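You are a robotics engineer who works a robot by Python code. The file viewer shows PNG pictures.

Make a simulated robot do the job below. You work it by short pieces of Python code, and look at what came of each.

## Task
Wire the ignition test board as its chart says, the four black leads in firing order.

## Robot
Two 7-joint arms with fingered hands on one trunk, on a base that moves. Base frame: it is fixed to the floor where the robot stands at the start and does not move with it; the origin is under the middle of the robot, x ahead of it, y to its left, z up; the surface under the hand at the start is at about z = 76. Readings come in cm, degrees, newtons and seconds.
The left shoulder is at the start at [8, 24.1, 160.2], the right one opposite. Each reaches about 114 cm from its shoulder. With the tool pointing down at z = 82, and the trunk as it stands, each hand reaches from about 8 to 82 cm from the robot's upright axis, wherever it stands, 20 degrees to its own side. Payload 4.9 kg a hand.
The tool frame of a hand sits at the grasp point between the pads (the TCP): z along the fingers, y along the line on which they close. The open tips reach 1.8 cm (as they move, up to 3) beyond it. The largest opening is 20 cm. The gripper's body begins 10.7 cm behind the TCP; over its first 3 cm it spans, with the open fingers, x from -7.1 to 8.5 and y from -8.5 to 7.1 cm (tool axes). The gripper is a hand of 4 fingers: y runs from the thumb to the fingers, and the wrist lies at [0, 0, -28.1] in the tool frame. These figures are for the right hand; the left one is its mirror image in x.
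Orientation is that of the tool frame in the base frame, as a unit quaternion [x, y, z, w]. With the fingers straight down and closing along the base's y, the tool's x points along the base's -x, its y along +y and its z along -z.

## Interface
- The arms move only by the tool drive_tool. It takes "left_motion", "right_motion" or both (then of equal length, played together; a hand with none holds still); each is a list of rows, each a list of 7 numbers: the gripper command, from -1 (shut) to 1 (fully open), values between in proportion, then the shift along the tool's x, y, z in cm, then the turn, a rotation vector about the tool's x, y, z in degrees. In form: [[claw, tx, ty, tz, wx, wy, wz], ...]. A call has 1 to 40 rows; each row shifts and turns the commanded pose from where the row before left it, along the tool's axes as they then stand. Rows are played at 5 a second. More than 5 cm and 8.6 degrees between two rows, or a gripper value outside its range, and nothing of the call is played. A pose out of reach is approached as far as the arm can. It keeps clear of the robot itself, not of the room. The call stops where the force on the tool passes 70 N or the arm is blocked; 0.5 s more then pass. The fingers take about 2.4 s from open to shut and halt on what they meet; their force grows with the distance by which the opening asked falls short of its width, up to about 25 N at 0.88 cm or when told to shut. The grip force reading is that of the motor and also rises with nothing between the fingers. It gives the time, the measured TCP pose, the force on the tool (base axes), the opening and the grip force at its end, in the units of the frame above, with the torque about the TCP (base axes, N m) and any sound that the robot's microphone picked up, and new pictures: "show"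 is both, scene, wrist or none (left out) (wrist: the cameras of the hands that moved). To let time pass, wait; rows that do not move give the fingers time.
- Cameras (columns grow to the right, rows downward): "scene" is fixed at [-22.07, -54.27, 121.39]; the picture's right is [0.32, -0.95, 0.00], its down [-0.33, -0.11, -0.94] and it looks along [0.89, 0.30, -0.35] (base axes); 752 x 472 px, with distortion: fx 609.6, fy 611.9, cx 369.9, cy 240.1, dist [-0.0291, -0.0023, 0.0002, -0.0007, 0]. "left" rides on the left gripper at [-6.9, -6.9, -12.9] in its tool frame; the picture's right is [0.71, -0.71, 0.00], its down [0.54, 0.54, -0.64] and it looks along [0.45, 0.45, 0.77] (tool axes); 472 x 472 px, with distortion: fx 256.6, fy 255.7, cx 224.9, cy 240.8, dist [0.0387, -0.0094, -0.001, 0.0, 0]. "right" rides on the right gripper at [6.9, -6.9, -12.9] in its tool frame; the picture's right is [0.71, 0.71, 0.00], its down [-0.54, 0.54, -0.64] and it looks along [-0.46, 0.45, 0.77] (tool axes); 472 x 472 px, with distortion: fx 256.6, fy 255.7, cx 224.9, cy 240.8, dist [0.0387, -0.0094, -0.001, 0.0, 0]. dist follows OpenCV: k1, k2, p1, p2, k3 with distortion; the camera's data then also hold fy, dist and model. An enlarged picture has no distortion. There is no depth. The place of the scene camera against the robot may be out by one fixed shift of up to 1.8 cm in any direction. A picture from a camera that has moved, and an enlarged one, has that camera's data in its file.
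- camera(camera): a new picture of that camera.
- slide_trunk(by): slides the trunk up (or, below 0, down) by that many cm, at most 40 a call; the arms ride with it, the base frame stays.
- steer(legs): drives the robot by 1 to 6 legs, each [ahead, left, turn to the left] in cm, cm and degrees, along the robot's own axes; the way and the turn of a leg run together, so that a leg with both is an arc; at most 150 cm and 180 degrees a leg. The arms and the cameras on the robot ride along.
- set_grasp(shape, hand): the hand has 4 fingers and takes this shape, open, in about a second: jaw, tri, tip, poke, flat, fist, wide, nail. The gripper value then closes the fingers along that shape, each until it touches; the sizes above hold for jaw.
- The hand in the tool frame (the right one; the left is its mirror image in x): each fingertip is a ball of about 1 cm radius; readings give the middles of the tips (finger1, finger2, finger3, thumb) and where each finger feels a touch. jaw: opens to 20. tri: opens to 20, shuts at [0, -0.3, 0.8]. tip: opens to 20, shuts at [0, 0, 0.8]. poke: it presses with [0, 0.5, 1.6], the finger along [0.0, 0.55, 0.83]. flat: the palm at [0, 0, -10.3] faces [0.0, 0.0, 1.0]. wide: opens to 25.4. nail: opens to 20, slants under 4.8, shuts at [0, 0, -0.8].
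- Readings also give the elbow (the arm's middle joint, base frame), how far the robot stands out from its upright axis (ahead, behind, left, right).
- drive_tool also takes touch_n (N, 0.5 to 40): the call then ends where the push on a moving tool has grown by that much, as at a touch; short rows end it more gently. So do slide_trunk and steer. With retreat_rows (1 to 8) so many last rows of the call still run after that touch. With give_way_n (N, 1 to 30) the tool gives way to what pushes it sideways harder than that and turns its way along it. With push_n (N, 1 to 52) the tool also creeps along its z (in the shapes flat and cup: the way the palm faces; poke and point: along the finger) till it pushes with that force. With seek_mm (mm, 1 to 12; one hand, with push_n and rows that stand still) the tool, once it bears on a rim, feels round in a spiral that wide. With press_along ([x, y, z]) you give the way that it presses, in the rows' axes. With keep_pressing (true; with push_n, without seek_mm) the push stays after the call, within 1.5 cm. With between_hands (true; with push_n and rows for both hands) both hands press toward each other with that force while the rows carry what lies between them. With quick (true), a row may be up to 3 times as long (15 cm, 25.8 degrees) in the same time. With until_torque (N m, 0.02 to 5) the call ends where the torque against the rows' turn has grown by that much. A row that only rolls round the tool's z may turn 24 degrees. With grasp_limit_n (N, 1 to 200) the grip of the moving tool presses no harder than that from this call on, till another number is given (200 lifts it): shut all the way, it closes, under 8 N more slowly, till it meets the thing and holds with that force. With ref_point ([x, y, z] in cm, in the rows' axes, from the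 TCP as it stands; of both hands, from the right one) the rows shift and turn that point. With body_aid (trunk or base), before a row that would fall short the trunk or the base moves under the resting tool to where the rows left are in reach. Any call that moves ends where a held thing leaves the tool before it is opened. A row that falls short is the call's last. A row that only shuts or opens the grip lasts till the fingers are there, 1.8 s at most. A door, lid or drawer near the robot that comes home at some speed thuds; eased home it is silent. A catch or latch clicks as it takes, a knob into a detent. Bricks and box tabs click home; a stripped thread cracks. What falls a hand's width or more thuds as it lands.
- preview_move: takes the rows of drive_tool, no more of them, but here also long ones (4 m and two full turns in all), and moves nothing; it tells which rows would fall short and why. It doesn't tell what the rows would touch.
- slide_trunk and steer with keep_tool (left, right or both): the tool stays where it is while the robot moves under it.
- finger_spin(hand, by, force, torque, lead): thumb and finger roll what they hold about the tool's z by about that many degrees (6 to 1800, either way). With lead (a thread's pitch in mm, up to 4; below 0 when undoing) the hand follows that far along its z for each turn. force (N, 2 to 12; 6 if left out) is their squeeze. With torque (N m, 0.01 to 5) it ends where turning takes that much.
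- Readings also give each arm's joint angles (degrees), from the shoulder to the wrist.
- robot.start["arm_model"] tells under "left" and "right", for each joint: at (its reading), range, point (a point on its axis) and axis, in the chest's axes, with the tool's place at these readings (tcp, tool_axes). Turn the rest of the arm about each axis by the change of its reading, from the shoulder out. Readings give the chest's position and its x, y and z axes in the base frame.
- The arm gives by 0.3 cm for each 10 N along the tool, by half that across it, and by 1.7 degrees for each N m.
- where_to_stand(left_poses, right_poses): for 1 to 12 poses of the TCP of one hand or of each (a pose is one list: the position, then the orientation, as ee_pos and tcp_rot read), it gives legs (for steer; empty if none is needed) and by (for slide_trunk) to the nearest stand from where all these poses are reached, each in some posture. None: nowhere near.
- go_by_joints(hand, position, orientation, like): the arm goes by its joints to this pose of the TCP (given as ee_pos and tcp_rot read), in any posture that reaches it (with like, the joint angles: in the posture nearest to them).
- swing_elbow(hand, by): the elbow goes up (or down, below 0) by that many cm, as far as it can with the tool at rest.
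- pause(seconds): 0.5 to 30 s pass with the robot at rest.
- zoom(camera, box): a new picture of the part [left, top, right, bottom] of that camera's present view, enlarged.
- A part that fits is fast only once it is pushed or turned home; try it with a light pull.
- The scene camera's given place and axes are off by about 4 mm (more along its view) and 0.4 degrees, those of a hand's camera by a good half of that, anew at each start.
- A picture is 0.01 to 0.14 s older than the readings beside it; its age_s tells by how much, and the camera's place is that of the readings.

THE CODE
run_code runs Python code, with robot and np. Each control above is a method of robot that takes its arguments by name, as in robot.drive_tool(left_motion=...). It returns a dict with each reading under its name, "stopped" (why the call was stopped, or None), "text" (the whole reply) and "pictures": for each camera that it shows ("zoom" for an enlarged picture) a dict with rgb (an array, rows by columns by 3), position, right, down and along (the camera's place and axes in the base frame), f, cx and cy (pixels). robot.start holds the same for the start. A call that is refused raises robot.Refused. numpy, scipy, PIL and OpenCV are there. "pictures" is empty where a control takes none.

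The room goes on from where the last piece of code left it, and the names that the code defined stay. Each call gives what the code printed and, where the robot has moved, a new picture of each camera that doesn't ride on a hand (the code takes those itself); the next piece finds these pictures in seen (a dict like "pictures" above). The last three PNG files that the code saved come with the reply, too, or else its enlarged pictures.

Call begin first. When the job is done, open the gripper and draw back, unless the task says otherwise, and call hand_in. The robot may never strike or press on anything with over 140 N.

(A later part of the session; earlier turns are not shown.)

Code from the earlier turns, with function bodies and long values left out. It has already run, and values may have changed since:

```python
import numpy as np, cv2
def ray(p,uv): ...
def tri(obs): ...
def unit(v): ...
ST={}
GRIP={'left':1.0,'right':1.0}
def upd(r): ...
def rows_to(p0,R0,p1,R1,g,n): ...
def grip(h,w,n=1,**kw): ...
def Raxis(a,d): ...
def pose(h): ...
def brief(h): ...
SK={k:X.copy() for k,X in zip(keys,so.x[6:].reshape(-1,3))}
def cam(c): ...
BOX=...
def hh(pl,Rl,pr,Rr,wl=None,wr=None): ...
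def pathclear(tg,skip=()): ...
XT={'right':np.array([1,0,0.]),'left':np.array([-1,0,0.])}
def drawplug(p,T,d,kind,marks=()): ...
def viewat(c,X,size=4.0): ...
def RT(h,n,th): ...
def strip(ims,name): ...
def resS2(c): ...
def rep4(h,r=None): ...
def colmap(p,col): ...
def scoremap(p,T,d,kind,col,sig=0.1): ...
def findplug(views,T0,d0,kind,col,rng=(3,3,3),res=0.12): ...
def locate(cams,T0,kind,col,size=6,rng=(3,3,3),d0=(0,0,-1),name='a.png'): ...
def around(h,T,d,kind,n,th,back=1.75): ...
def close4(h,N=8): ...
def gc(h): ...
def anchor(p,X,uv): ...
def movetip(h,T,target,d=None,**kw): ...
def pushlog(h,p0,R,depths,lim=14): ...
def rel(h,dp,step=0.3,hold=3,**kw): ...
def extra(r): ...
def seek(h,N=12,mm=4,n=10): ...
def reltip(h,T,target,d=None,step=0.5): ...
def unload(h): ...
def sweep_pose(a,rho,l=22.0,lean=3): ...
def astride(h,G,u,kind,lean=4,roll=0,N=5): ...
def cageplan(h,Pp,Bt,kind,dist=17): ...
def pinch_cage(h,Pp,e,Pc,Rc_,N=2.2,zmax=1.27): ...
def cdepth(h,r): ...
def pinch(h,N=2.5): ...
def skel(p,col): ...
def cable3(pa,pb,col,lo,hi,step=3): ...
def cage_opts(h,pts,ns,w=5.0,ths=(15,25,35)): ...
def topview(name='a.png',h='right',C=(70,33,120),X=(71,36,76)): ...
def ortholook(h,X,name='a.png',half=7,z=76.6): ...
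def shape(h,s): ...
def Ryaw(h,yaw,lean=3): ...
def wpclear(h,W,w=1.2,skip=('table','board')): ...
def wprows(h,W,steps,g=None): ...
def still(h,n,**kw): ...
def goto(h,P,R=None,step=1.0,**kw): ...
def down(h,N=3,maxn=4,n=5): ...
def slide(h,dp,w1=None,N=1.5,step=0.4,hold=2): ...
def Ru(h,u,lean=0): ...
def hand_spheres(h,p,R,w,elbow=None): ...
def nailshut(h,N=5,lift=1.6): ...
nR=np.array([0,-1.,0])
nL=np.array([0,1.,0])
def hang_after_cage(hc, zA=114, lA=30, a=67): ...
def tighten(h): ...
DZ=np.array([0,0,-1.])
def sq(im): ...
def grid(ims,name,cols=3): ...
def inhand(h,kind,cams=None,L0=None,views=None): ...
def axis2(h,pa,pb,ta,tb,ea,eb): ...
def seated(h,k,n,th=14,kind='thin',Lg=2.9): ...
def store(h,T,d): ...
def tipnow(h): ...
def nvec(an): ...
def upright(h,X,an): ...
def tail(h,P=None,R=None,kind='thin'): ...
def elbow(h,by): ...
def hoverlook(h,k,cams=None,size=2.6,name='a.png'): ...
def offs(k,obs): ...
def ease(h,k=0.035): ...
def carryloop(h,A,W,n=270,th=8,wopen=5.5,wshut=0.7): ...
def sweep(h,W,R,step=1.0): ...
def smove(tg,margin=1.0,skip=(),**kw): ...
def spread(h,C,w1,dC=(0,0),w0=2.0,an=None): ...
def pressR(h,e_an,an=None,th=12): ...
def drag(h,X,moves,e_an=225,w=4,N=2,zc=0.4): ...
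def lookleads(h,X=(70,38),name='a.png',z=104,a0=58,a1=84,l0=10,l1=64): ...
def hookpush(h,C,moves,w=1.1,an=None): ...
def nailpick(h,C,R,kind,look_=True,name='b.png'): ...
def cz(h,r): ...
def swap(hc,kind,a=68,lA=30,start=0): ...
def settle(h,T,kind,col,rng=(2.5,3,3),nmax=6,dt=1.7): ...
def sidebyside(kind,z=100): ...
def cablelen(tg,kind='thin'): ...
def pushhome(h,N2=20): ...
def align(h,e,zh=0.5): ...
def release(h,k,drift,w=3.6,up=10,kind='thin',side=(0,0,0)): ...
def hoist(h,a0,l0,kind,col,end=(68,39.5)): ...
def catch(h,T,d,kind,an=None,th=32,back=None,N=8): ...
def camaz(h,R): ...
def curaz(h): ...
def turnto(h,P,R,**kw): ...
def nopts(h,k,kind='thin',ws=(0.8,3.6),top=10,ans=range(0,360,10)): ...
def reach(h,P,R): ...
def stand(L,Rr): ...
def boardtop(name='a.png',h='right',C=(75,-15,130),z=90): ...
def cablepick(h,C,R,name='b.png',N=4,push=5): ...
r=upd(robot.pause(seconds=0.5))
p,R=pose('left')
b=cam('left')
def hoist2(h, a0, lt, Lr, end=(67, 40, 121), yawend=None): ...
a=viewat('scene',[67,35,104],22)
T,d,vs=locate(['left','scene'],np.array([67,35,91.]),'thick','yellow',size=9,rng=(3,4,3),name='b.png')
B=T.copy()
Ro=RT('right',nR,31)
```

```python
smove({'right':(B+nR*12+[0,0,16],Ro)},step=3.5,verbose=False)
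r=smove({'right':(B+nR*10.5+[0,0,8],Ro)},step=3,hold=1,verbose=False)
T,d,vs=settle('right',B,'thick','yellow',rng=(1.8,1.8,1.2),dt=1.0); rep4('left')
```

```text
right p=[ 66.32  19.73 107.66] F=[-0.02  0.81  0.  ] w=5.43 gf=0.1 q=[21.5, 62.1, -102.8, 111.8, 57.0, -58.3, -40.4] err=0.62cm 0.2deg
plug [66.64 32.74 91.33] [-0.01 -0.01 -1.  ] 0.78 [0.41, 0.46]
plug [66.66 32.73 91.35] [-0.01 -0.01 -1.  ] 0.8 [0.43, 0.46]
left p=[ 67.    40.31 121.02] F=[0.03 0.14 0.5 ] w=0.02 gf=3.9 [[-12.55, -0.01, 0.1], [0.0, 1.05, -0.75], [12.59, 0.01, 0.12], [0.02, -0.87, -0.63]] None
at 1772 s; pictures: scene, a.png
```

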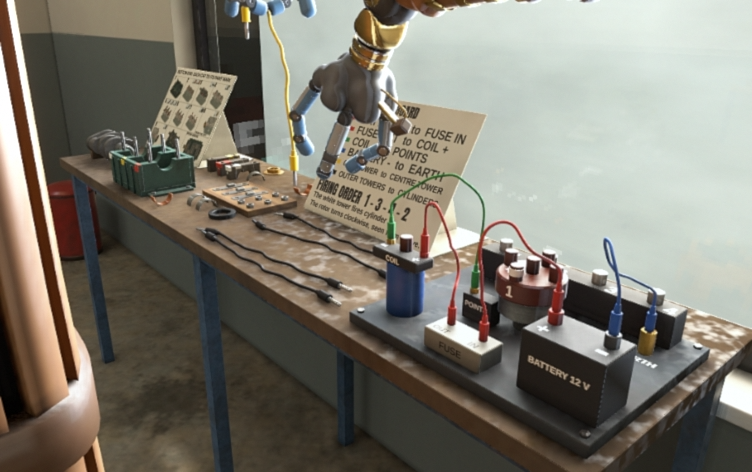

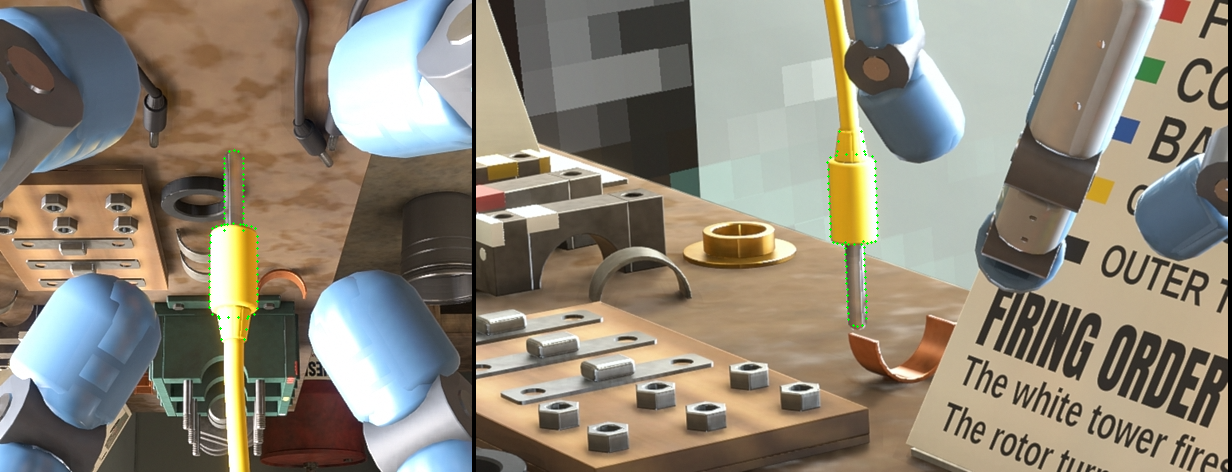

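```python
ims,r=catch('right',T,d,'thick'); strip(ims,'a.png'); rep4('left')
```

```text
right p=[66.75 32.52 96.35] F=[-0.46 -0.4  -0.2 ] w=1.29 gf=8.2 [[1.57, -0.04, 0.84], [0.02, 1.4, 0.76], [-1.49, 0.04, 0.82], [-0.01, -1.66, 0.74]] [[0.89, -0.15, 1.05], [0.01, 0.66, 0.6], [-0.85, 0.0, 0.54], [0.15, -0.98, 0.95]]
gc [66.81 32.84 95.61] G [66.69 32.76 95.85] 1777.5
left p=[ 66.99  40.32 121.01] F=[-0.17 -0.1   0.  ] w=0.02 gf=3.9 [[-12.55, -0.01, 0.1], [0.0, 1.05, -0.75], [12.59, 0.01, 0.12], [0.02, -0.87, -0.63]] None
at 1778 s; pictures: scene, a.png
```

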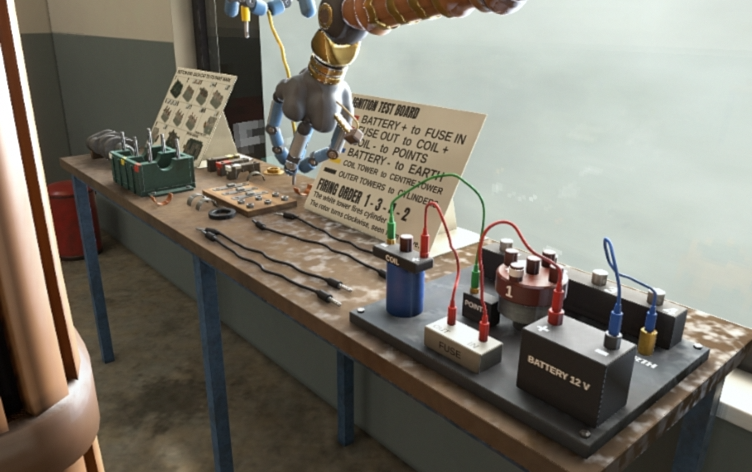

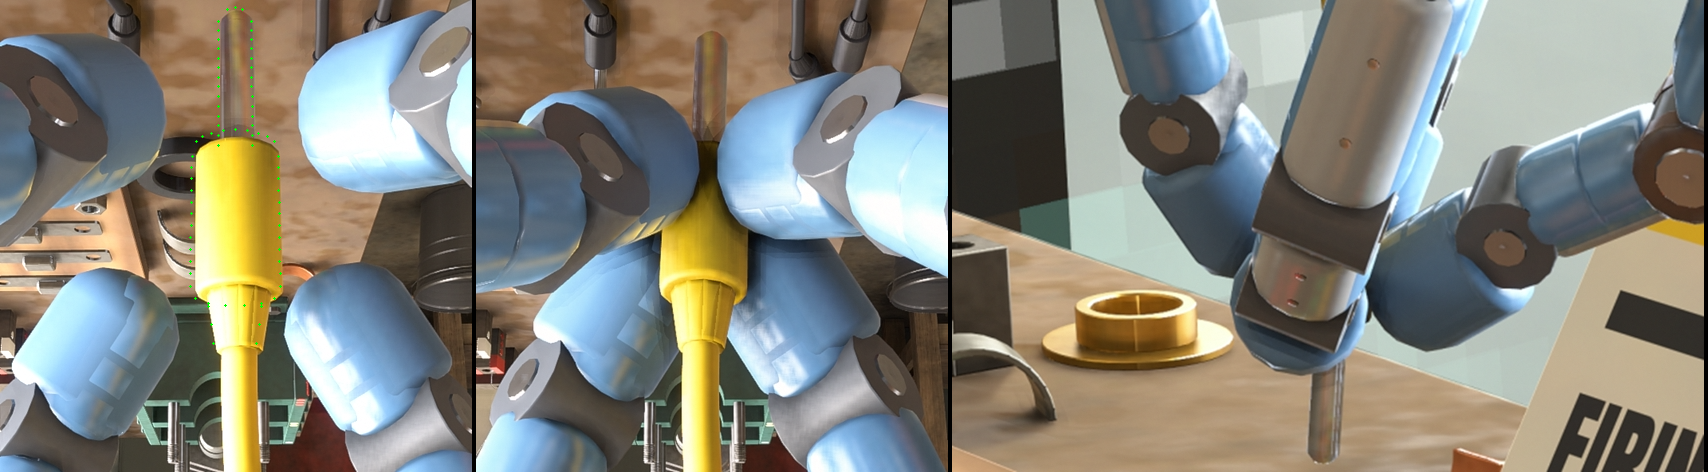

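```python
def swap2(Lr,a=68,zA=122,yaw=-45):
    Rh=pose('right')[1]; Ro=pose('left')[1]
    Rm=Raxis([1,0,0],-12)@Ryaw('left',yaw/2,0); Rn=Raxis([1,0,0],-25)@Ryaw('left',yaw,0)
    k=Lr/25
    steps=[{'right':([a,28,98],Rh),'left':([a,28+18.5*k,100.5+12.5*k],Rm)},
           {'right':([a,27,112],Rh),'left':([a,27+20*k,108],Rn)},
           {'right':([a,30,zA],Rh),'left':([a,41,zA-(Lr-9)],Rn)}]
    for s in steps: print(pathclear(s,()),hh(*(s['left']+s['right'])),np.linalg.norm(np.array(s['left'][0])-np.array(s['right'][0])-[0,0.5,2.5]))
    return steps
steps=swap2(25)
```

```text
(2.11, 'hands f=0.05') 7.582679835413307 21.914607000811127
(1.0, 'hands f=0.35') 10.723801116066792 20.554804791094465
(-3.27, 'hands f=0.35') 8.16581580905178 21.27204738618265
at 1778 s; pictures: none, as the robot has not moved
```

```python
for s in steps: r=smove(s,step=2.2,verbose=False)
rep4('right',r); rep4('left',r)
im=viewat('scene',[68,36,110],19); im2=cam('left')
strip([im,im2],'a.png')
```

```text
right p=[ 68.02  29.95 121.71] F=[-0.27  0.07 -1.1 ] w=1.17 gf=7.4 [[1.57, -0.04, 0.84], [0.05, 1.4, 0.74], [-1.49, 0.03, 0.77], [0.0, -1.58, 0.76]] [[0.85, -0.19, 0.98], [-0.16, 0.68, 0.6], [-0.8, -0.01, 0.64], [0.12, -0.93, 1.02]]
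left p=[ 67.79  41.19 105.77] F=[0.45 0.04 0.7 ] w=0.02 gf=4.1 [[-12.55, -0.01, 0.1], [-0.07, 0.92, -0.65], [12.59, 0.01, 0.12], [0.01, -0.98, -0.62]] None
at 1784 s; pictures: scene, a.png
```

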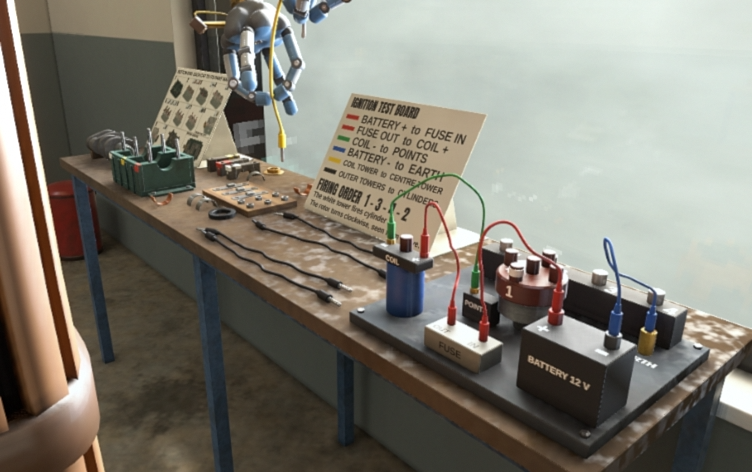

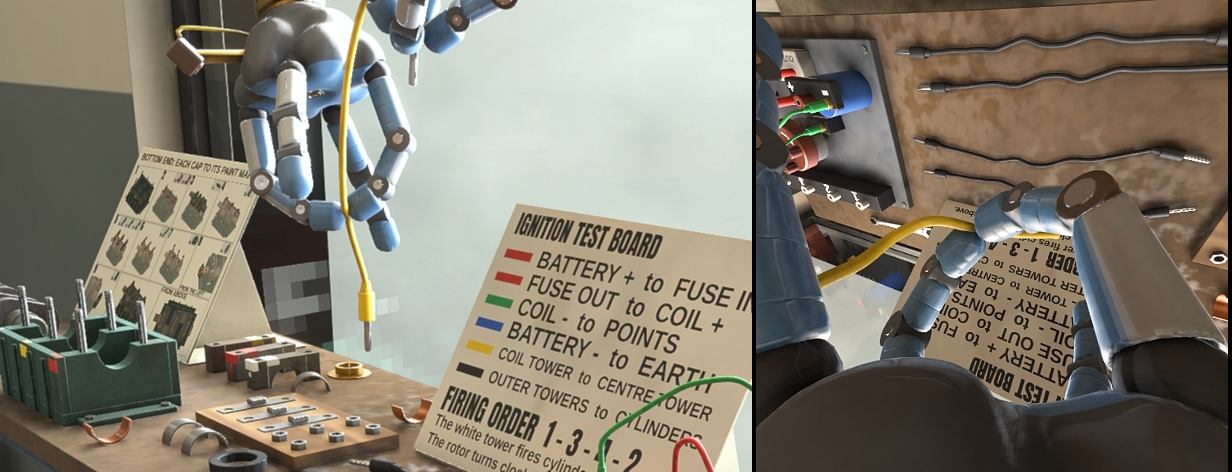

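```python
grip('left',5,n=3,grasp_limit_n=200)
p,R=pose('left')
smove({'left':(p+[1,14,2],R)},step=2,verbose=False)
shape('left','jaw'); grip('left',5.5,n=4)
turnto('left',[68,54,104],RT('left',nL,31))
T,d,vs=locate(['left','scene'],np.array([68,38,93.]),'thick','yellow',size=9,rng=(3,4,4),name='b.png'); print(T,d)
```

```text
plug [65.79 41.3  95.09] [ 0.06 -0.09 -0.99] 0.29 [0.17, 0.21]
[65.79 41.3  95.09] [ 0.06 -0.09 -0.99]
at 1797 s; pictures: scene, b.png
```

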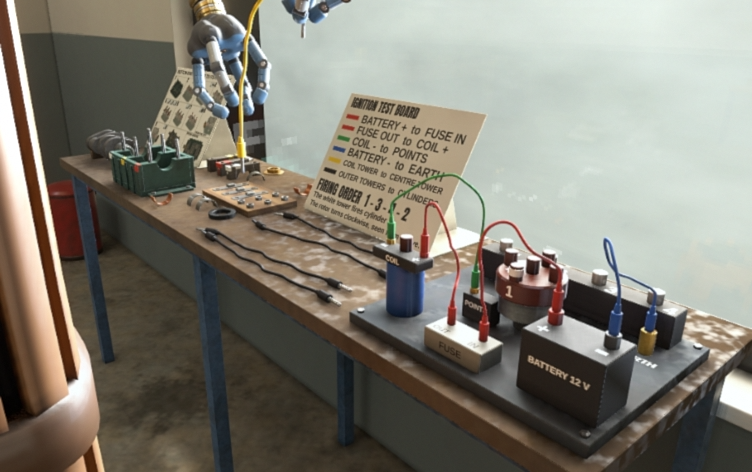

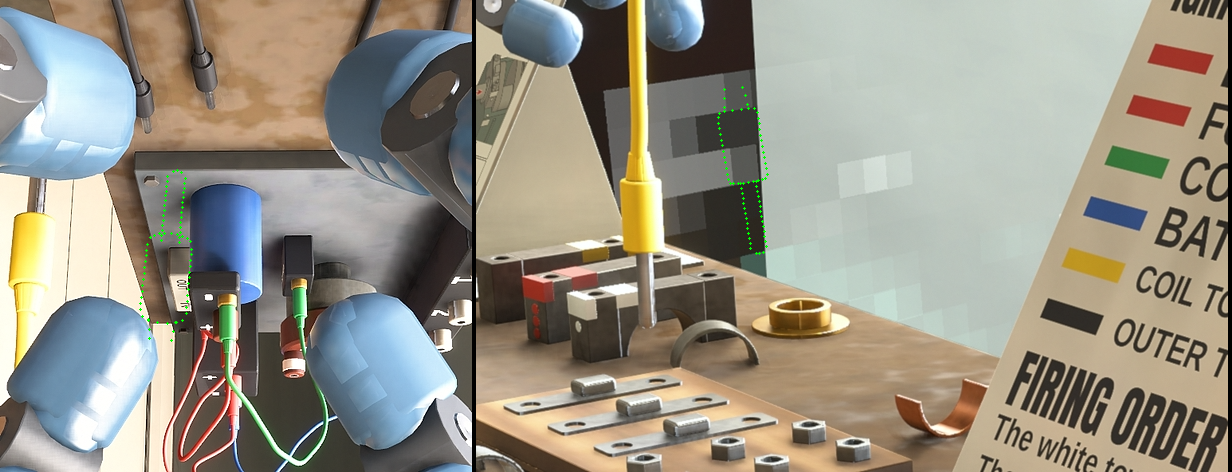

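```python
X,e=tri([(vs[0],(32,215)),(vs[1],(167,252))]); print(X,e)
T,d,vs=locate(['left','scene'],X-[0,0,2.9],'thick','yellow',size=7.5,rng=(2,2,1.5),name='b.png'); print(T,d)
```

```text
[60.41 40.19 96.18] [0.16 0.16]
plug [60.32 39.25 93.29] [-0.03 -0.07 -1.  ] 0.76 [0.37, 0.4]
[60.32 39.25 93.29] [-0.03 -0.07 -1.  ]
at 1801 s; pictures: b.png
```

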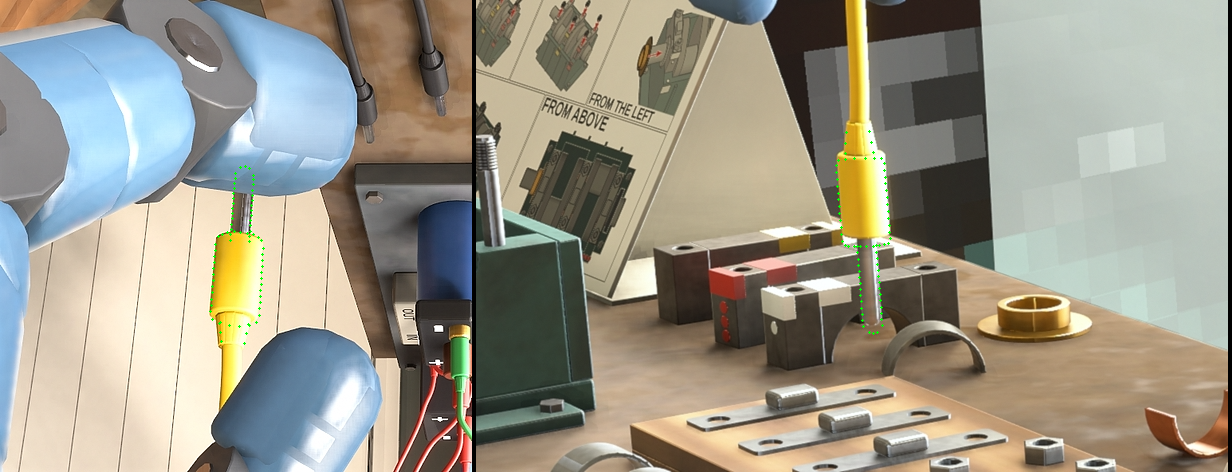

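```python
p,R=pose('right'); smove({'right':(p+[6,-2,0],R)},step=0.6,verbose=False)
B=T+[6,-2,0]; Ro=RT('left',nL,31)
smove({'left':(B+nL*10.5+[0,0,8],Ro)},step=3,hold=1,verbose=False)
T,d,vs=settle('left',B,'thick','yellow',rng=(1.8,1.8,1.2),dt=1.7)
```

```text
plug [66.35 37.28 93.55] [-0.01 -0.03 -1.  ] 0.84 [0.52, 0.44]
plug [66.29 37.34 93.57] [-0.01 -0.02 -1.  ] 0.86 [0.5, 0.47]
at 1809 s; pictures: scene, a.png
```

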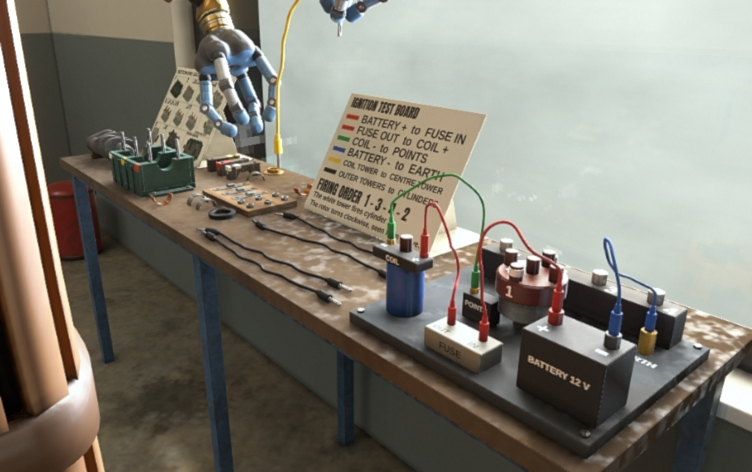

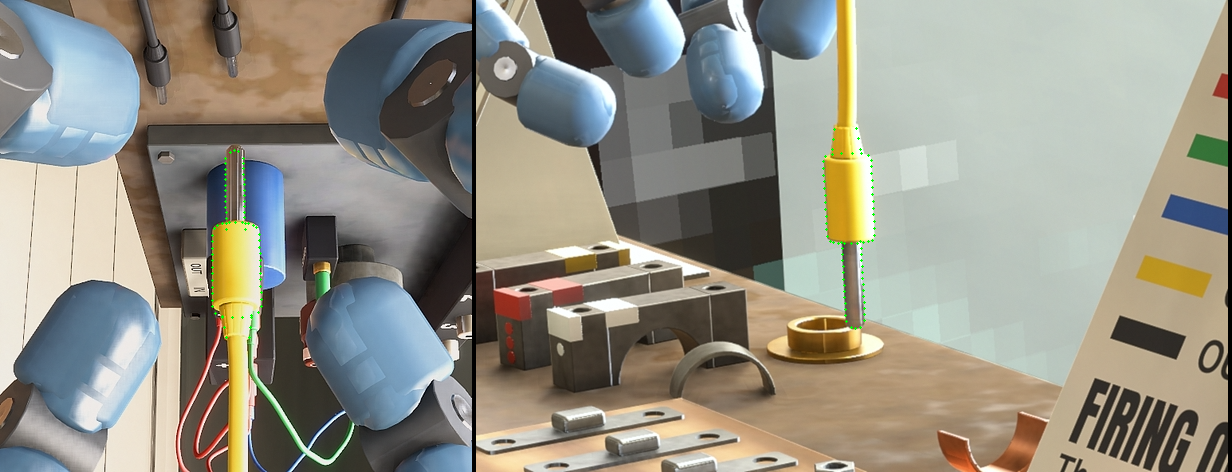

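```python
ims,r=catch('left',T,d,'thick',back=1.75); strip(ims,'a.png'); rep4('right')
```

```text
left p=[66.4  37.91 98.75] F=[-0.16  0.26  0.1 ] w=1.37 gf=7.9 [[-1.58, 0.03, 0.77], [-0.04, 1.48, 0.69], [1.5, 0.04, 0.68], [-0.03, -1.66, 0.87]] [[-0.95, -0.11, 1.03], [-0.09, 0.81, 0.52], [0.87, -0.04, 0.64], [-0.12, -0.96, 0.84]]
gc [66.43 37.56 98.02] G [66.35 37.44 98.22] 1814.2
right p=[ 73.96  28.02 121.89] F=[ 0.14 -0.03 -0.4 ] w=1.19 gf=7.8 [[1.61, 0.13, 0.76], [0.05, 1.47, 0.78], [-1.45, 0.02, 0.83], [0.0, -1.58, 0.76]] None
at 1814 s; pictures: scene, a.png
```

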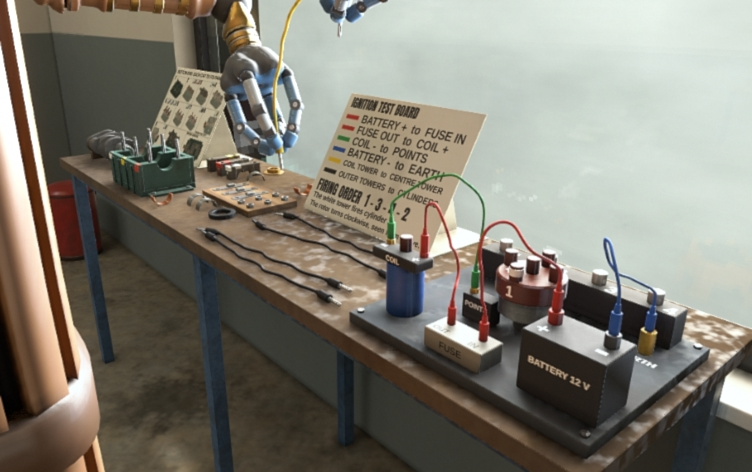

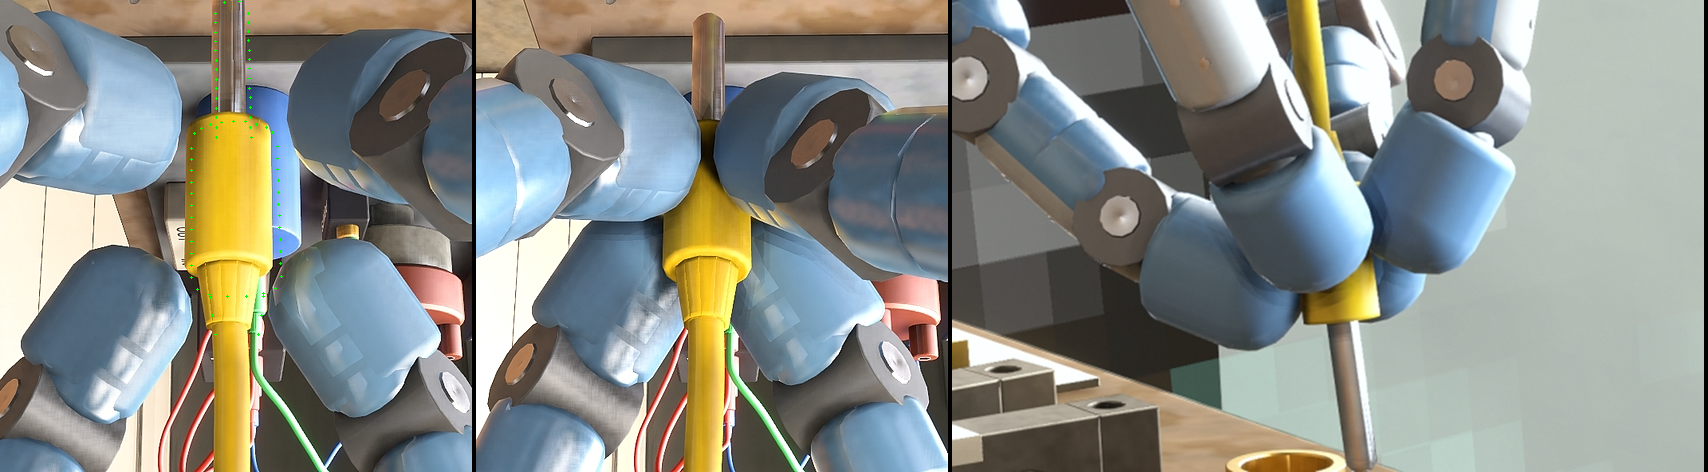

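```python
V=sidebyside('thick')
```

```text
right p=[ 65.95  21.11 102.01] F=[-0.5  -0.53 -0.1 ] w=1.31 gf=25.2 [[1.44, 0.16, 0.74], [0.09, 1.2, 0.68], [-1.32, 0.02, 0.74], [-0.14, -1.57, 0.85]] [[0.91, -0.12, 0.9], [0.04, 0.53, 0.54], [-0.78, -0.07, 0.53], [0.15, -0.94, 0.91]]
left p=[65.98 38.96 95.91] F=[-0.55  0.72  0.  ] w=1.44 gf=24.7 [[-1.5, 0.01, 0.67], [-0.04, 1.39, 0.69], [1.28, -0.19, 0.76], [-0.04, -1.59, 0.74]] [[-0.91, -0.03, 0.89], [0.01, 0.69, 0.46], [0.62, -0.01, 0.6], [-0.07, -0.94, 0.78]]
right [66.12 18.89 99.31]
right p=[ 66.05  18.89 100.13] F=[-0.12 -0.19 -0.3 ] w=1.3 gf=25.5 [[1.5, 0.01, 0.68], [0.09, 1.2, 0.68], [-1.32, 0.02, 0.74], [-0.14, -1.57, 0.85]] None
left [66.03 37.11 99.27]
left p=[ 65.97  37.23 100.07] F=[-0.55  0.72  0.2 ] w=1.45 gf=24.9 [[-1.5, 0.01, 0.67], [-0.04, 1.39, 0.69], [1.48, -0.1, 0.66], [-0.04, -1.59, 0.74]] None
at 1824 s; pictures: scene, a.png
```

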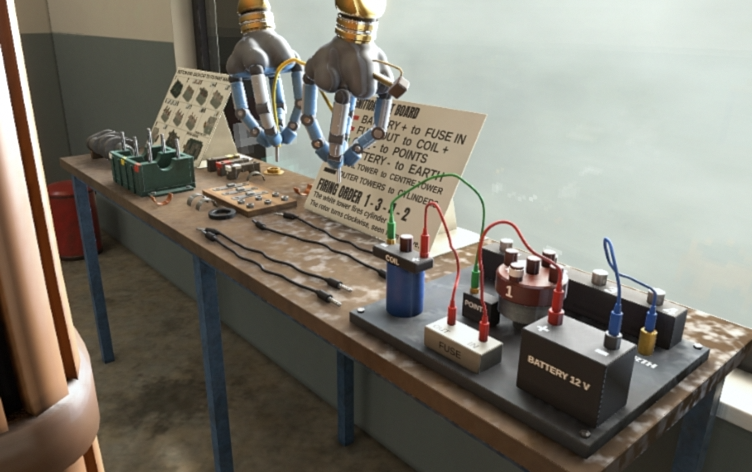

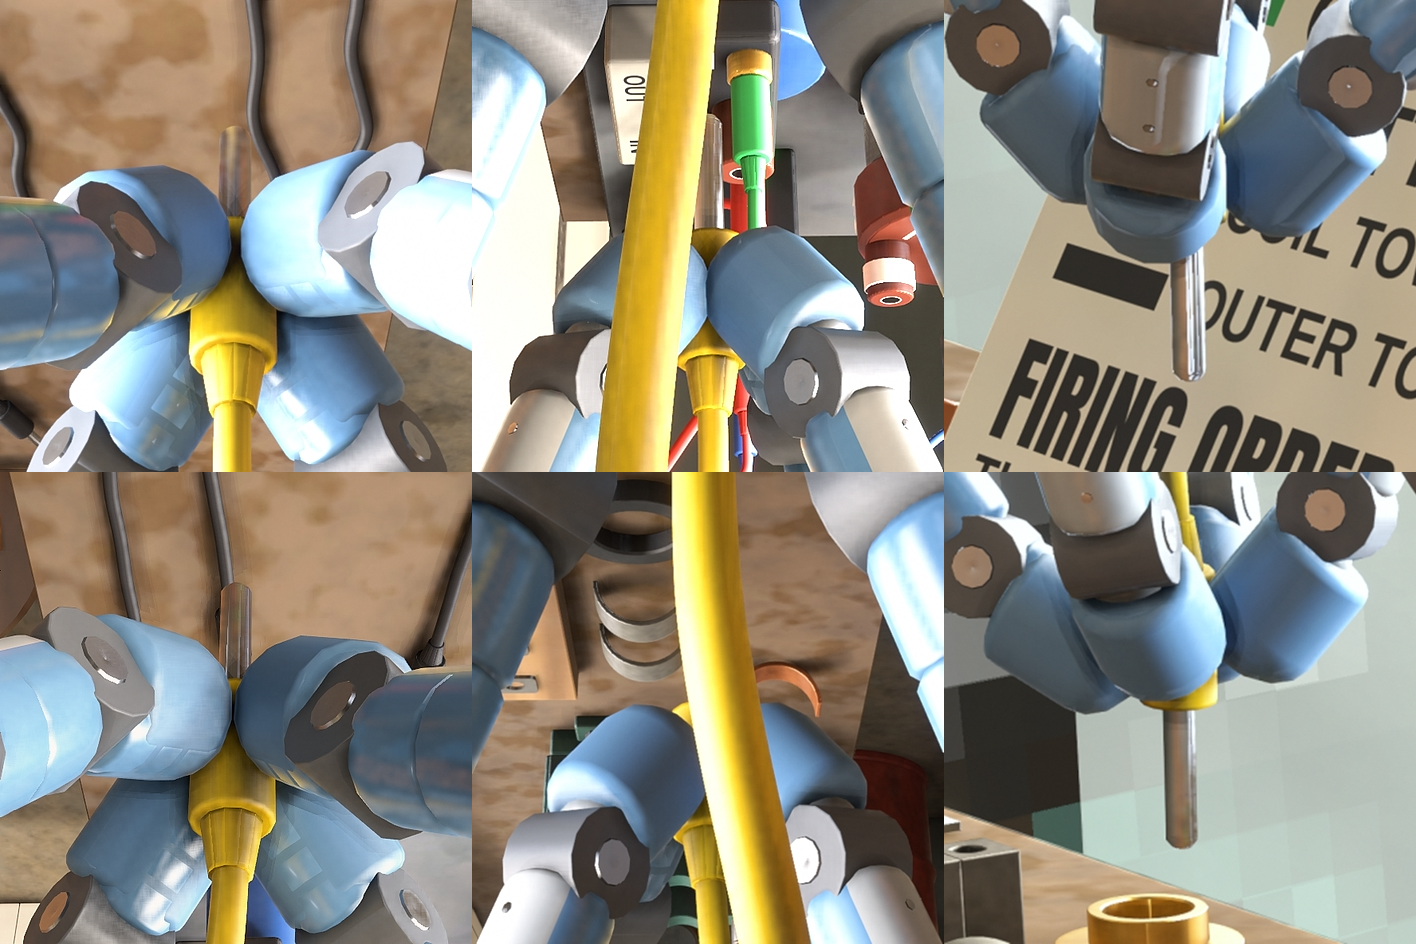

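```python
def axis3(h,obs):
    # obs: [(view, tip_uv, other_uv_on_axis)]
    N=[]
    for p,t,e in obs:
        _,v1=ray(p,t); _,v2=ray(p,e); N.append(unit(np.cross(v1,v2)))
    d=np.linalg.svd(np.array(N))[2][-1]; d=d*np.sign(d@DZ)
    T,err=tri([(p,t) for p,t,e in obs]); print(h,'tip',T,err,'d',np.round(d,3),'tip-gc',T-gc(h)); return T,d
Tr,dr=axis3('right',[(V['right'][0],(233,132),(232,400)),(V['right'][2],(386,376),(383,258))])
Tl,dl=axis3('left',[(V['left'][0],(237,117),(231,398)),(V['left'][2],(378,373),(376,240))])
ims=[drawplug(V['right'][i],Tr,dr,'thick') for i in range(3)]+[drawplug(V['left'][i],Tl,dl,'thick') for i in range(3)]
grid(ims,'a.png'); store('right',Tr,dr); store('left',Tl,dl)
for h,k in(('left','coilT'),('right','tC'),('right','coilT'),('left','tC')): nopts(h,k,'thick',top=8)
```

```text
right tip [66.18 18.71 95.06] [0. 0.] d [-0.   -0.02 -1.  ] tip-gc [ 0.06 -0.19 -4.24]
left tip [66.1  37.57 94.95] [0.03 0.03] d [ 0.02  0.1  -0.99] tip-gc [ 0.06  0.45 -4.33]
right TIP [ 0.9  -1.09  4.87] AX [ 0.19 -0.18  0.97]
left TIP [-1.01 -1.16  4.9 ] AX [-0.23 -0.25  0.94]
left coilT (0, [(0.9, 'plug_coil-'), (0.61, 'plug_coil-')], -5.75)
left coilT (80, [(0.36, 'plug_coil-'), (0.36, 'plug_coil+')], -4.74)
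left coilT (90, [(0.53, 'plug_coil-'), (0.81, 'plug_coil-')], -5.18)
left coilT (170, [(0.56, 'plug_coil+'), (0.31, 'plug_coil+')], -3.66)
left coilT (180, [(0.77, 'plug_coil-'), (0.77, 'plug_coil+')], -4.14)
left coilT (190, [(0.51, 'plug_coil-'), (0.32, 'plug_coil-')], -4.58)
left coilT (270, [(0.54, 'plug_coil+'), (0.84, 'plug_coil+')], -5.65)
left coilT (280, [(0.41, 'plug_coil+'), (0.4, 'plug_coil-')], -5.79)
right tC (0, [(1.05, 'tR'), (0.87, 'tR')], 0.12)
right tC (10, [(1.18, 'tw'), (0.78, 'tL')], 0.63)
right tC (90, [(1.07, 'tB'), (0.89, 'tB')], -1.83)
right tC (100, [(1.15, 'tw'), (0.74, 'tw')], -1.46)
right tC (180, [(1.06, 'tL'), (0.88, 'tL')], -0.17)
right tC (190, [(1.18, 'tR'), (0.77, 'tR')], 0.82)
right tC (270, [(1.02, 'tw'), (0.84, 'tw')], 1.27)
right tC (280, [(1.17, 'tw'), (0.8, 'tB')], 2.1)
right coilT (0, [(0.66, 'plug_coil+'), (0.41, 'plug_coil+')], -5.59)
right coilT (10, [(0.48, 'plug_coil-'), (0.21, 'plug_coil-')], -5.57)
right coilT (90, [(0.85, 'plug_coil-'), (0.74, 'plug_coil+')], -5.29)
right coilT (100, [(0.37, 'plug_coil-'), (0.41, 'plug_coil+')], -5.69)
right coilT (170, [(0.51, 'plug_coil-'), (0.23, 'plug_coil-')], -4.07)
right coilT (180, [(0.76, 'plug_coil-'), (0.7, 'plug_coil-')], -4.72)
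right coilT (190, [(0.41, 'plug_coil-'), (0.34, 'plug_coil-')], -5.07)
right coilT (270, [(0.65, 'plug_coil+'), (0.53, 'plug_coil-')], -5.8)
left tC (0, [(1.22, 'tL'), (0.99, 'tR')], 0.05)
left tC (10, [(1.06, 'tL'), (0.72, 'tL')], 0.47)
left tC (80, [(1.1, 'tB'), (0.69, 'tB')], -2.76)
left tC (90, [(1.18, 'tw'), (1.01, 'tB')], -2.62)
left tC (180, [(1.21, 'tR'), (1.0, 'tL')], -0.06)
left tC (190, [(1.06, 'tR'), (0.71, 'tR')], 0.09)
left tC (270, [(1.2, 'tw'), (0.96, 'tw')], 1.23)
left tC (280, [(1.08, 'tB'), (0.73, 'tB')], 1.23)
at 1824 s; pictures: a.png
```

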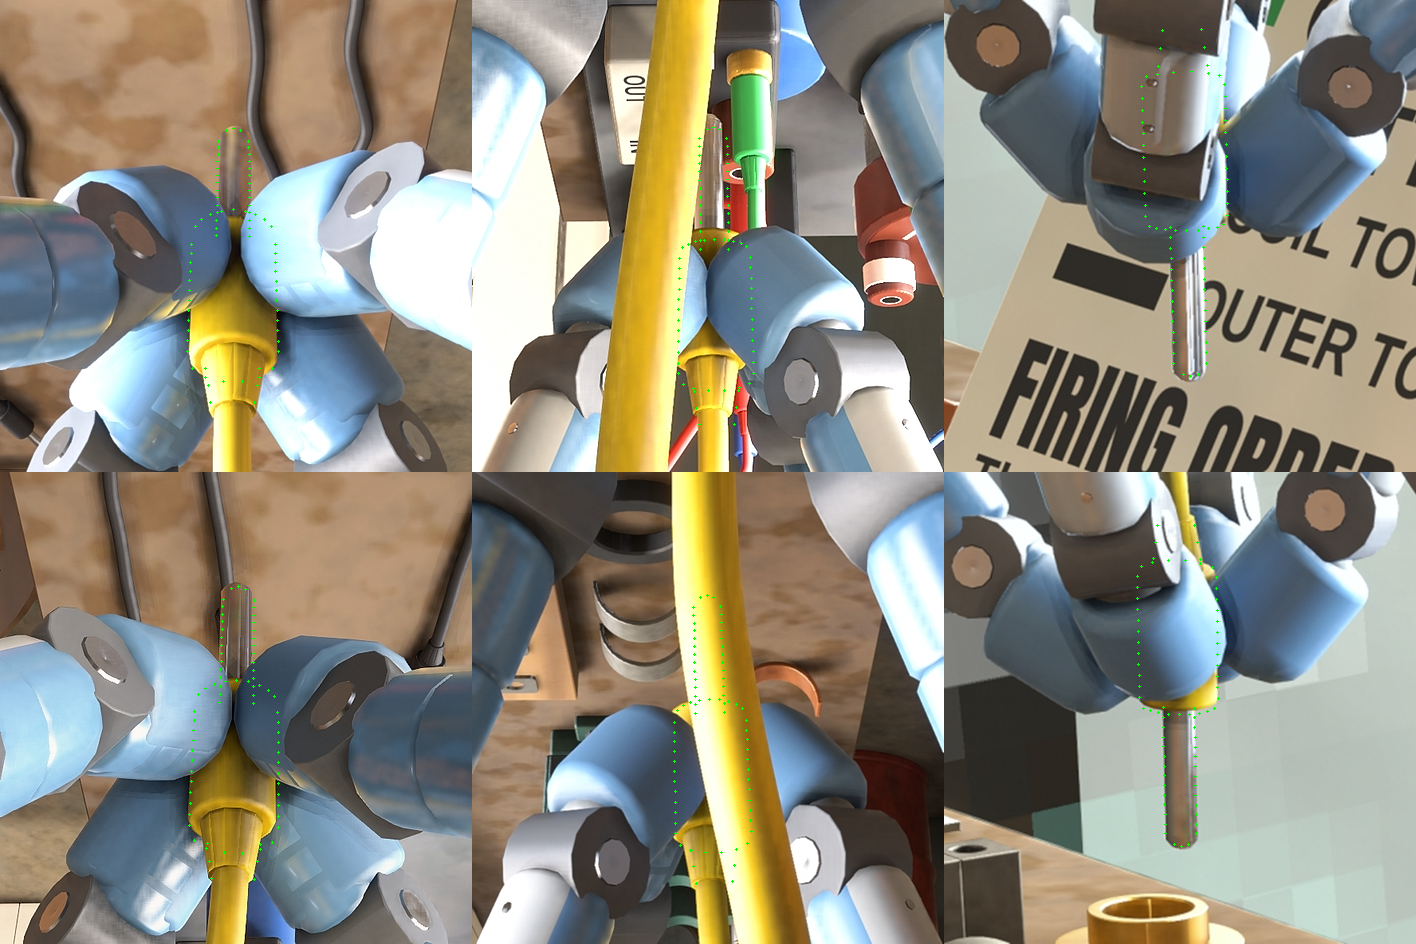

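```python
print(SK['coil-'],SK['coil+'],SK['pts'],SK['fout'],BOX['loop3'],BOX['loop2'])
S1=np.array(SK['coilT']); S2=np.array(SK['tC'])
for zl,zr in((12,14),(1.2,10),(-2.9,8),(10,1.2),(14,-2.9)):
    tg={'left':upright('left',S1+[0,0,zl],180),'right':upright('right',S2+[0,0,zr],275)}
    print(zl,zr,hh(*(tg['left']+tg['right'])),cablelen(tg,'thick'),reach('left',*tg['left']),reach('right',*tg['right']))
```

```text
[67.49  7.29 88.47] [67.54  0.17 88.44] [73.73 -4.42 82.68] [65.15 -7.88 80.92] ([66.5, -6, 88], [76, 8, 99.5]) ([61, -8.5, 84], [68.5, 0.8, 97.5])
12 14 7.701230637648291 18.3 ([], 10.0) ([], 0.0)
1.2 10 8.54265716984074 19.8 ([], 0.0) ([], 0.0)
-2.9 8 8.769043472502144 20.7 ([], 0.0) ([], 0.0)
10 1.2 9.019020380571627 20.8 ([], 10.0) ([], 0.0)
14 -2.9 12.022051192819807 25.7 ([], 10.0) ([], 0.0)
at 1825 s; pictures: scene
```

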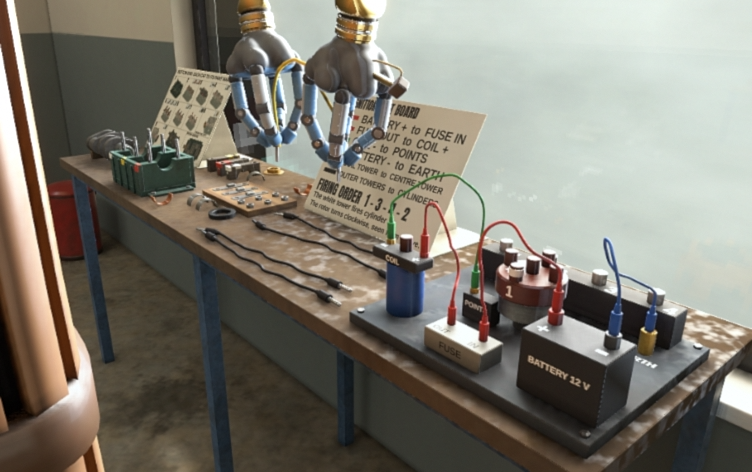

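```python
L=[upright('left',S1+[0,0,z],180) for z in(12,6,-2.9)]; Rr=[upright('right',S2+[0,0,z],275) for z in(14,-2.9)]
r=stand(L,Rr); print(r.get('legs'),r.get('by'))
print(brief('left')); print(brief('right')); print(ST.get('chest_position'), [k for k in ST.keys()])
```

```text
legs: [[7.5, 0.0, 0.0]]
by: 0.0
[[7.5, 0.0, 0.0]] 0.0
left p=[ 65.97  37.23 100.07] F=[-0.55  0.72  0.2 ] w=1.45 gf=24.9 q=[95.4, 58.2, -110.4, 116.5, 64.7, -81.7, -108.8]
right p=[ 66.05  18.89 100.13] F=[-0.12 -0.19 -0.3 ] w=1.3 gf=25.5 q=[10.3, 63.1, -104.6, 101.2, 58.6, -68.3, -38.1]
None ['stopped', 'time', 'left_ee_pos', 'left_tcp_rot', 'left_wrist_force', 'left_moment', 'left_grip_width', 'left_grip_force', 'left_shape', 'left_fingertips', 'left_joint angles', 'left_elbow', 'right_ee_pos', 'right_tcp_rot', 'right_wrist_force', 'right_moment', 'right_grip_width', 'right_grip_force', 'right_shape', 'right_fingertips', 'right_joint angles', 'right_elbow', 'trunk travel left (down, up)', 'robot x, y, heading', 'stands out', 'chest position', 'chest axes', 'left_mean force', 'right_mean force', "right joints allow a turn about the tool's z of", "left joints allow a turn about the tool's z of", 'stopped in row 11 (right hand)', 'stopped in row 7 (right hand)', 'right_touch', 'stopped in row 3 (right hand)', 'stopped in row 2 (right hand)', 'heard', 'stopped in row 8 (right hand)', 'stopped in row 1 (left hand)', 'left_touch', 'the right tool went since the first touch', 'stopped in row 10 (right hand)', 'the left tool went since the first touch', 'stopped in row 9 (right hand)', 'stopped in row 5 (left hand)', 'stopped in row 6 (right hand)', 'stopped in row 1 (right hand)', 'stopped in row 4 (right hand)', 'stopped in row 5 (right hand)', 'right hand out of reach, approached as far as the arm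 can', 'stopped in row 10 (left hand)', 'left hand out of reach, approached as far as the arm can']
at 1825 s; pictures: scene
```

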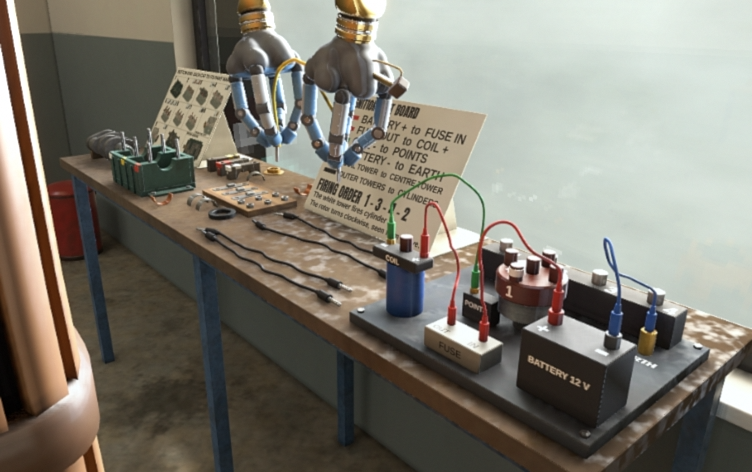

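```python
r=upd(robot.slide_trunk(by=8)); print(r['stopped'],ST['chest position'],ST['trunk travel left (down, up)'])
for z in(12,8,1.2,-2.9): print('L',z,reach('left',*upright('left',S1+[0,0,z],180)))
for z in(14,1.2,-2.9): print('R',z,reach('right',*upright('right',S2+[0,0,z],275)))
print(brief('left')); print(brief('right'))
```

```text
None [16.03, -11.58, 163.92] [-65.9, 18.1]
L 12 ([], 0.0)
L 8 ([], 0.0)
L 1.2 ([], 0.0)
L -2.9 ([], 0.0)
R 14 ([], 0.0)
R 1.2 ([], 0.0)
R -2.9 ([], 0.0)
left p=[ 65.99  37.36 108.06] F=[-0.92 -0.79 -1.  ] w=1.47 gf=24.6 q=[95.1, 58.7, -110.3, 116.7, 65.1, -81.5, -108.5]
right p=[ 65.98  18.8  107.94] F=[-0.36  0.02 -0.4 ] w=1.31 gf=24.6 q=[10.3, 63.5, -104.8, 101.5, 58.9, -68.2, -37.9]
at 1828 s; pictures: scene
```

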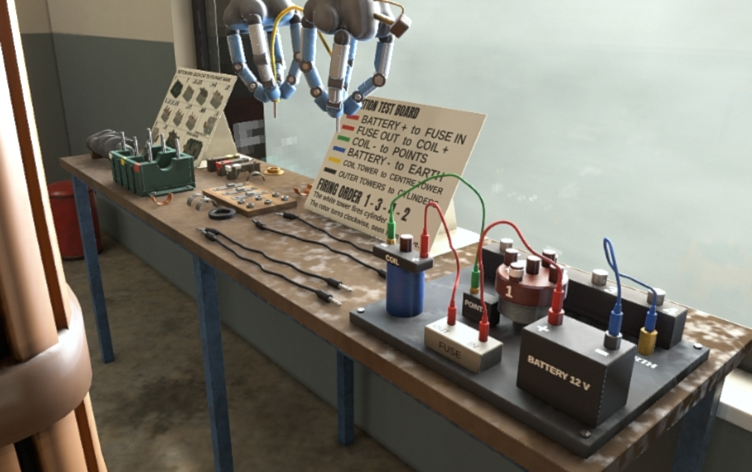

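```python
tg={'left':upright('left',[67,20,103],110),'right':upright('right',[74,1,104],275)}
smove(tg,step=2.5,verbose=False)
tg={'left':upright('left',S1+[-1,0,12],180),'right':upright('right',S2+[1,-1,14],275)}
r=smove(tg,step=2.5,hold=2,verbose=False); rep4('left',r); rep4('right',r)
strip([viewat('left',S1+[0,0,3],9),viewat('scene',S1+[3,-5,8],16),viewat('right',S1+[2,0,4],9)],'a.png')
```

```text
left p=[ 66.17   3.47 106.73] F=[-0.36 -0.57 -0.6 ] w=1.45 gf=25.3 [[-1.5, 0.01, 0.67], [-0.04, 1.39, 0.69], [1.4, 0.05, 0.7], [0.01, -1.53, 0.57]] [[-0.78, -0.11, 0.75], [-0.03, 0.71, 0.49], [0.65, -0.08, 0.49], [-0.05, -0.76, 0.76]]
right p=[ 78.18 -12.59 107.64] F=[-0.67  0.53  0.1 ] w=1.3 gf=24.8 [[1.5, 0.01, 0.68], [0.09, 1.2, 0.68], [-1.32, 0.02, 0.74], [0.05, -1.71, 0.76]] [[0.9, -0.12, 0.78], [-0.01, 0.58, 0.66], [-0.69, -0.02, 0.53], [0.17, -0.94, 0.79]]
at 1834 s; pictures: scene, a.png
```

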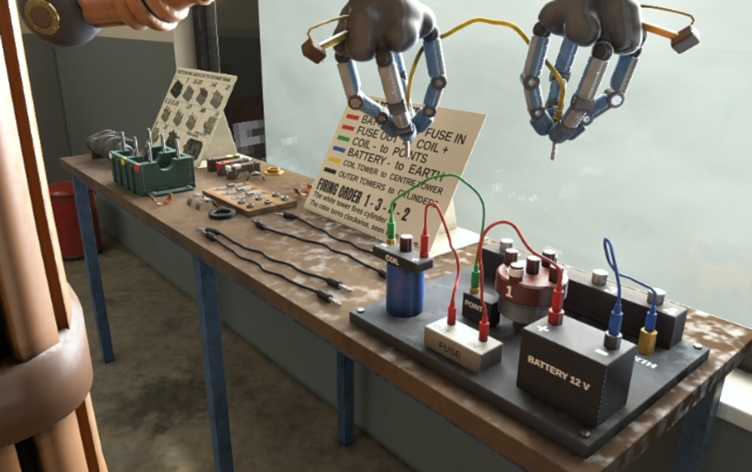

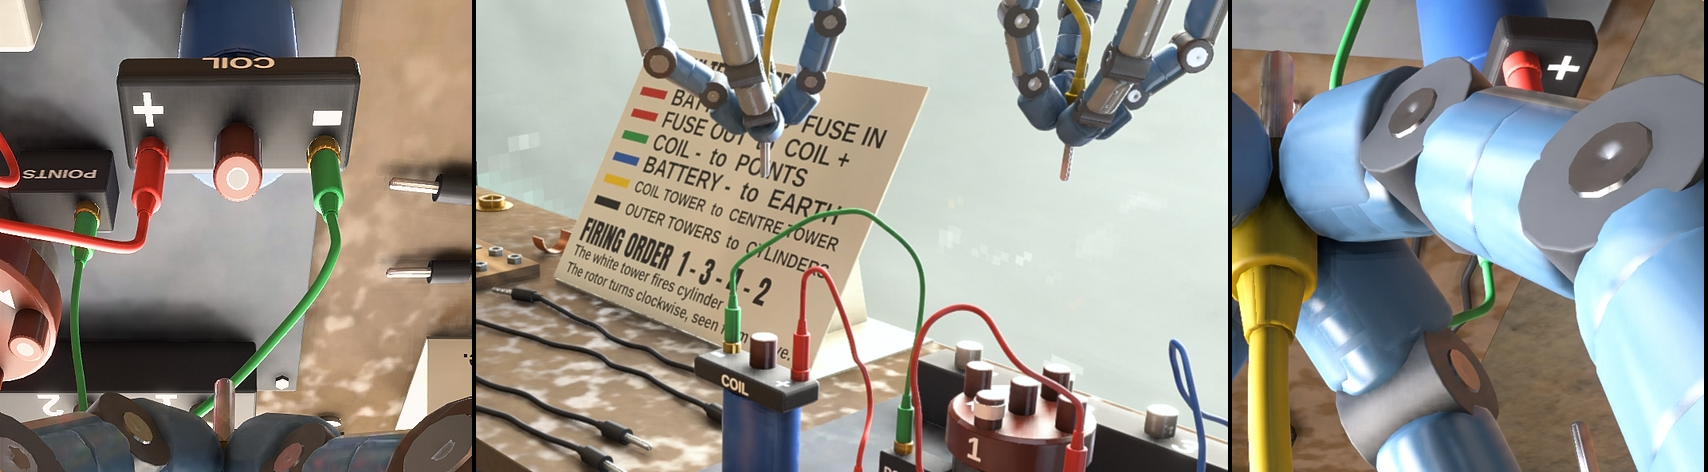

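```python
pl=viewat('left',S1+[0,0,3],9); ps=viewat('scene',S1+[3,-5,8],16)
def epi(pa,uas,pb,poly):
    poly=np.array(poly,float); Q=np.vstack([np.linspace(a,b,30) for a,b in zip(poly[:-1],poly[1:])])
    for ua in uas:
        res=[tri([(pa,ua),(pb,tuple(q))]) for q in Q]; i=int(np.argmin([np.max(e) for X,e in res])); print(ua,Q[i].round(),res[i][0],res[i][1])
epi(pl,[(335,232),(322,285),(285,328),(245,375),(200,410)],ps,[(259,272),(272,252),(300,232),(335,216),(375,210),(405,222),(435,245)])
```

```text
(335, 232) [259. 272.] [67.02  7.18 93.75] [0.32 0.32]
(322, 285) [268. 258.] [68.1   6.97 94.83] [0. 0.]
(285, 328) [289. 240.] [68.83  5.58 96.35] [0.02 0.02]
(245, 375) [316. 225.] [70.01  4.12 97.56] [0. 0.]
(200, 410) [342. 215.] [70.9   2.42 98.49] [0.01 0.01]
at 1834 s; pictures: 2059_zoom.png, 2061_zoom.png
```

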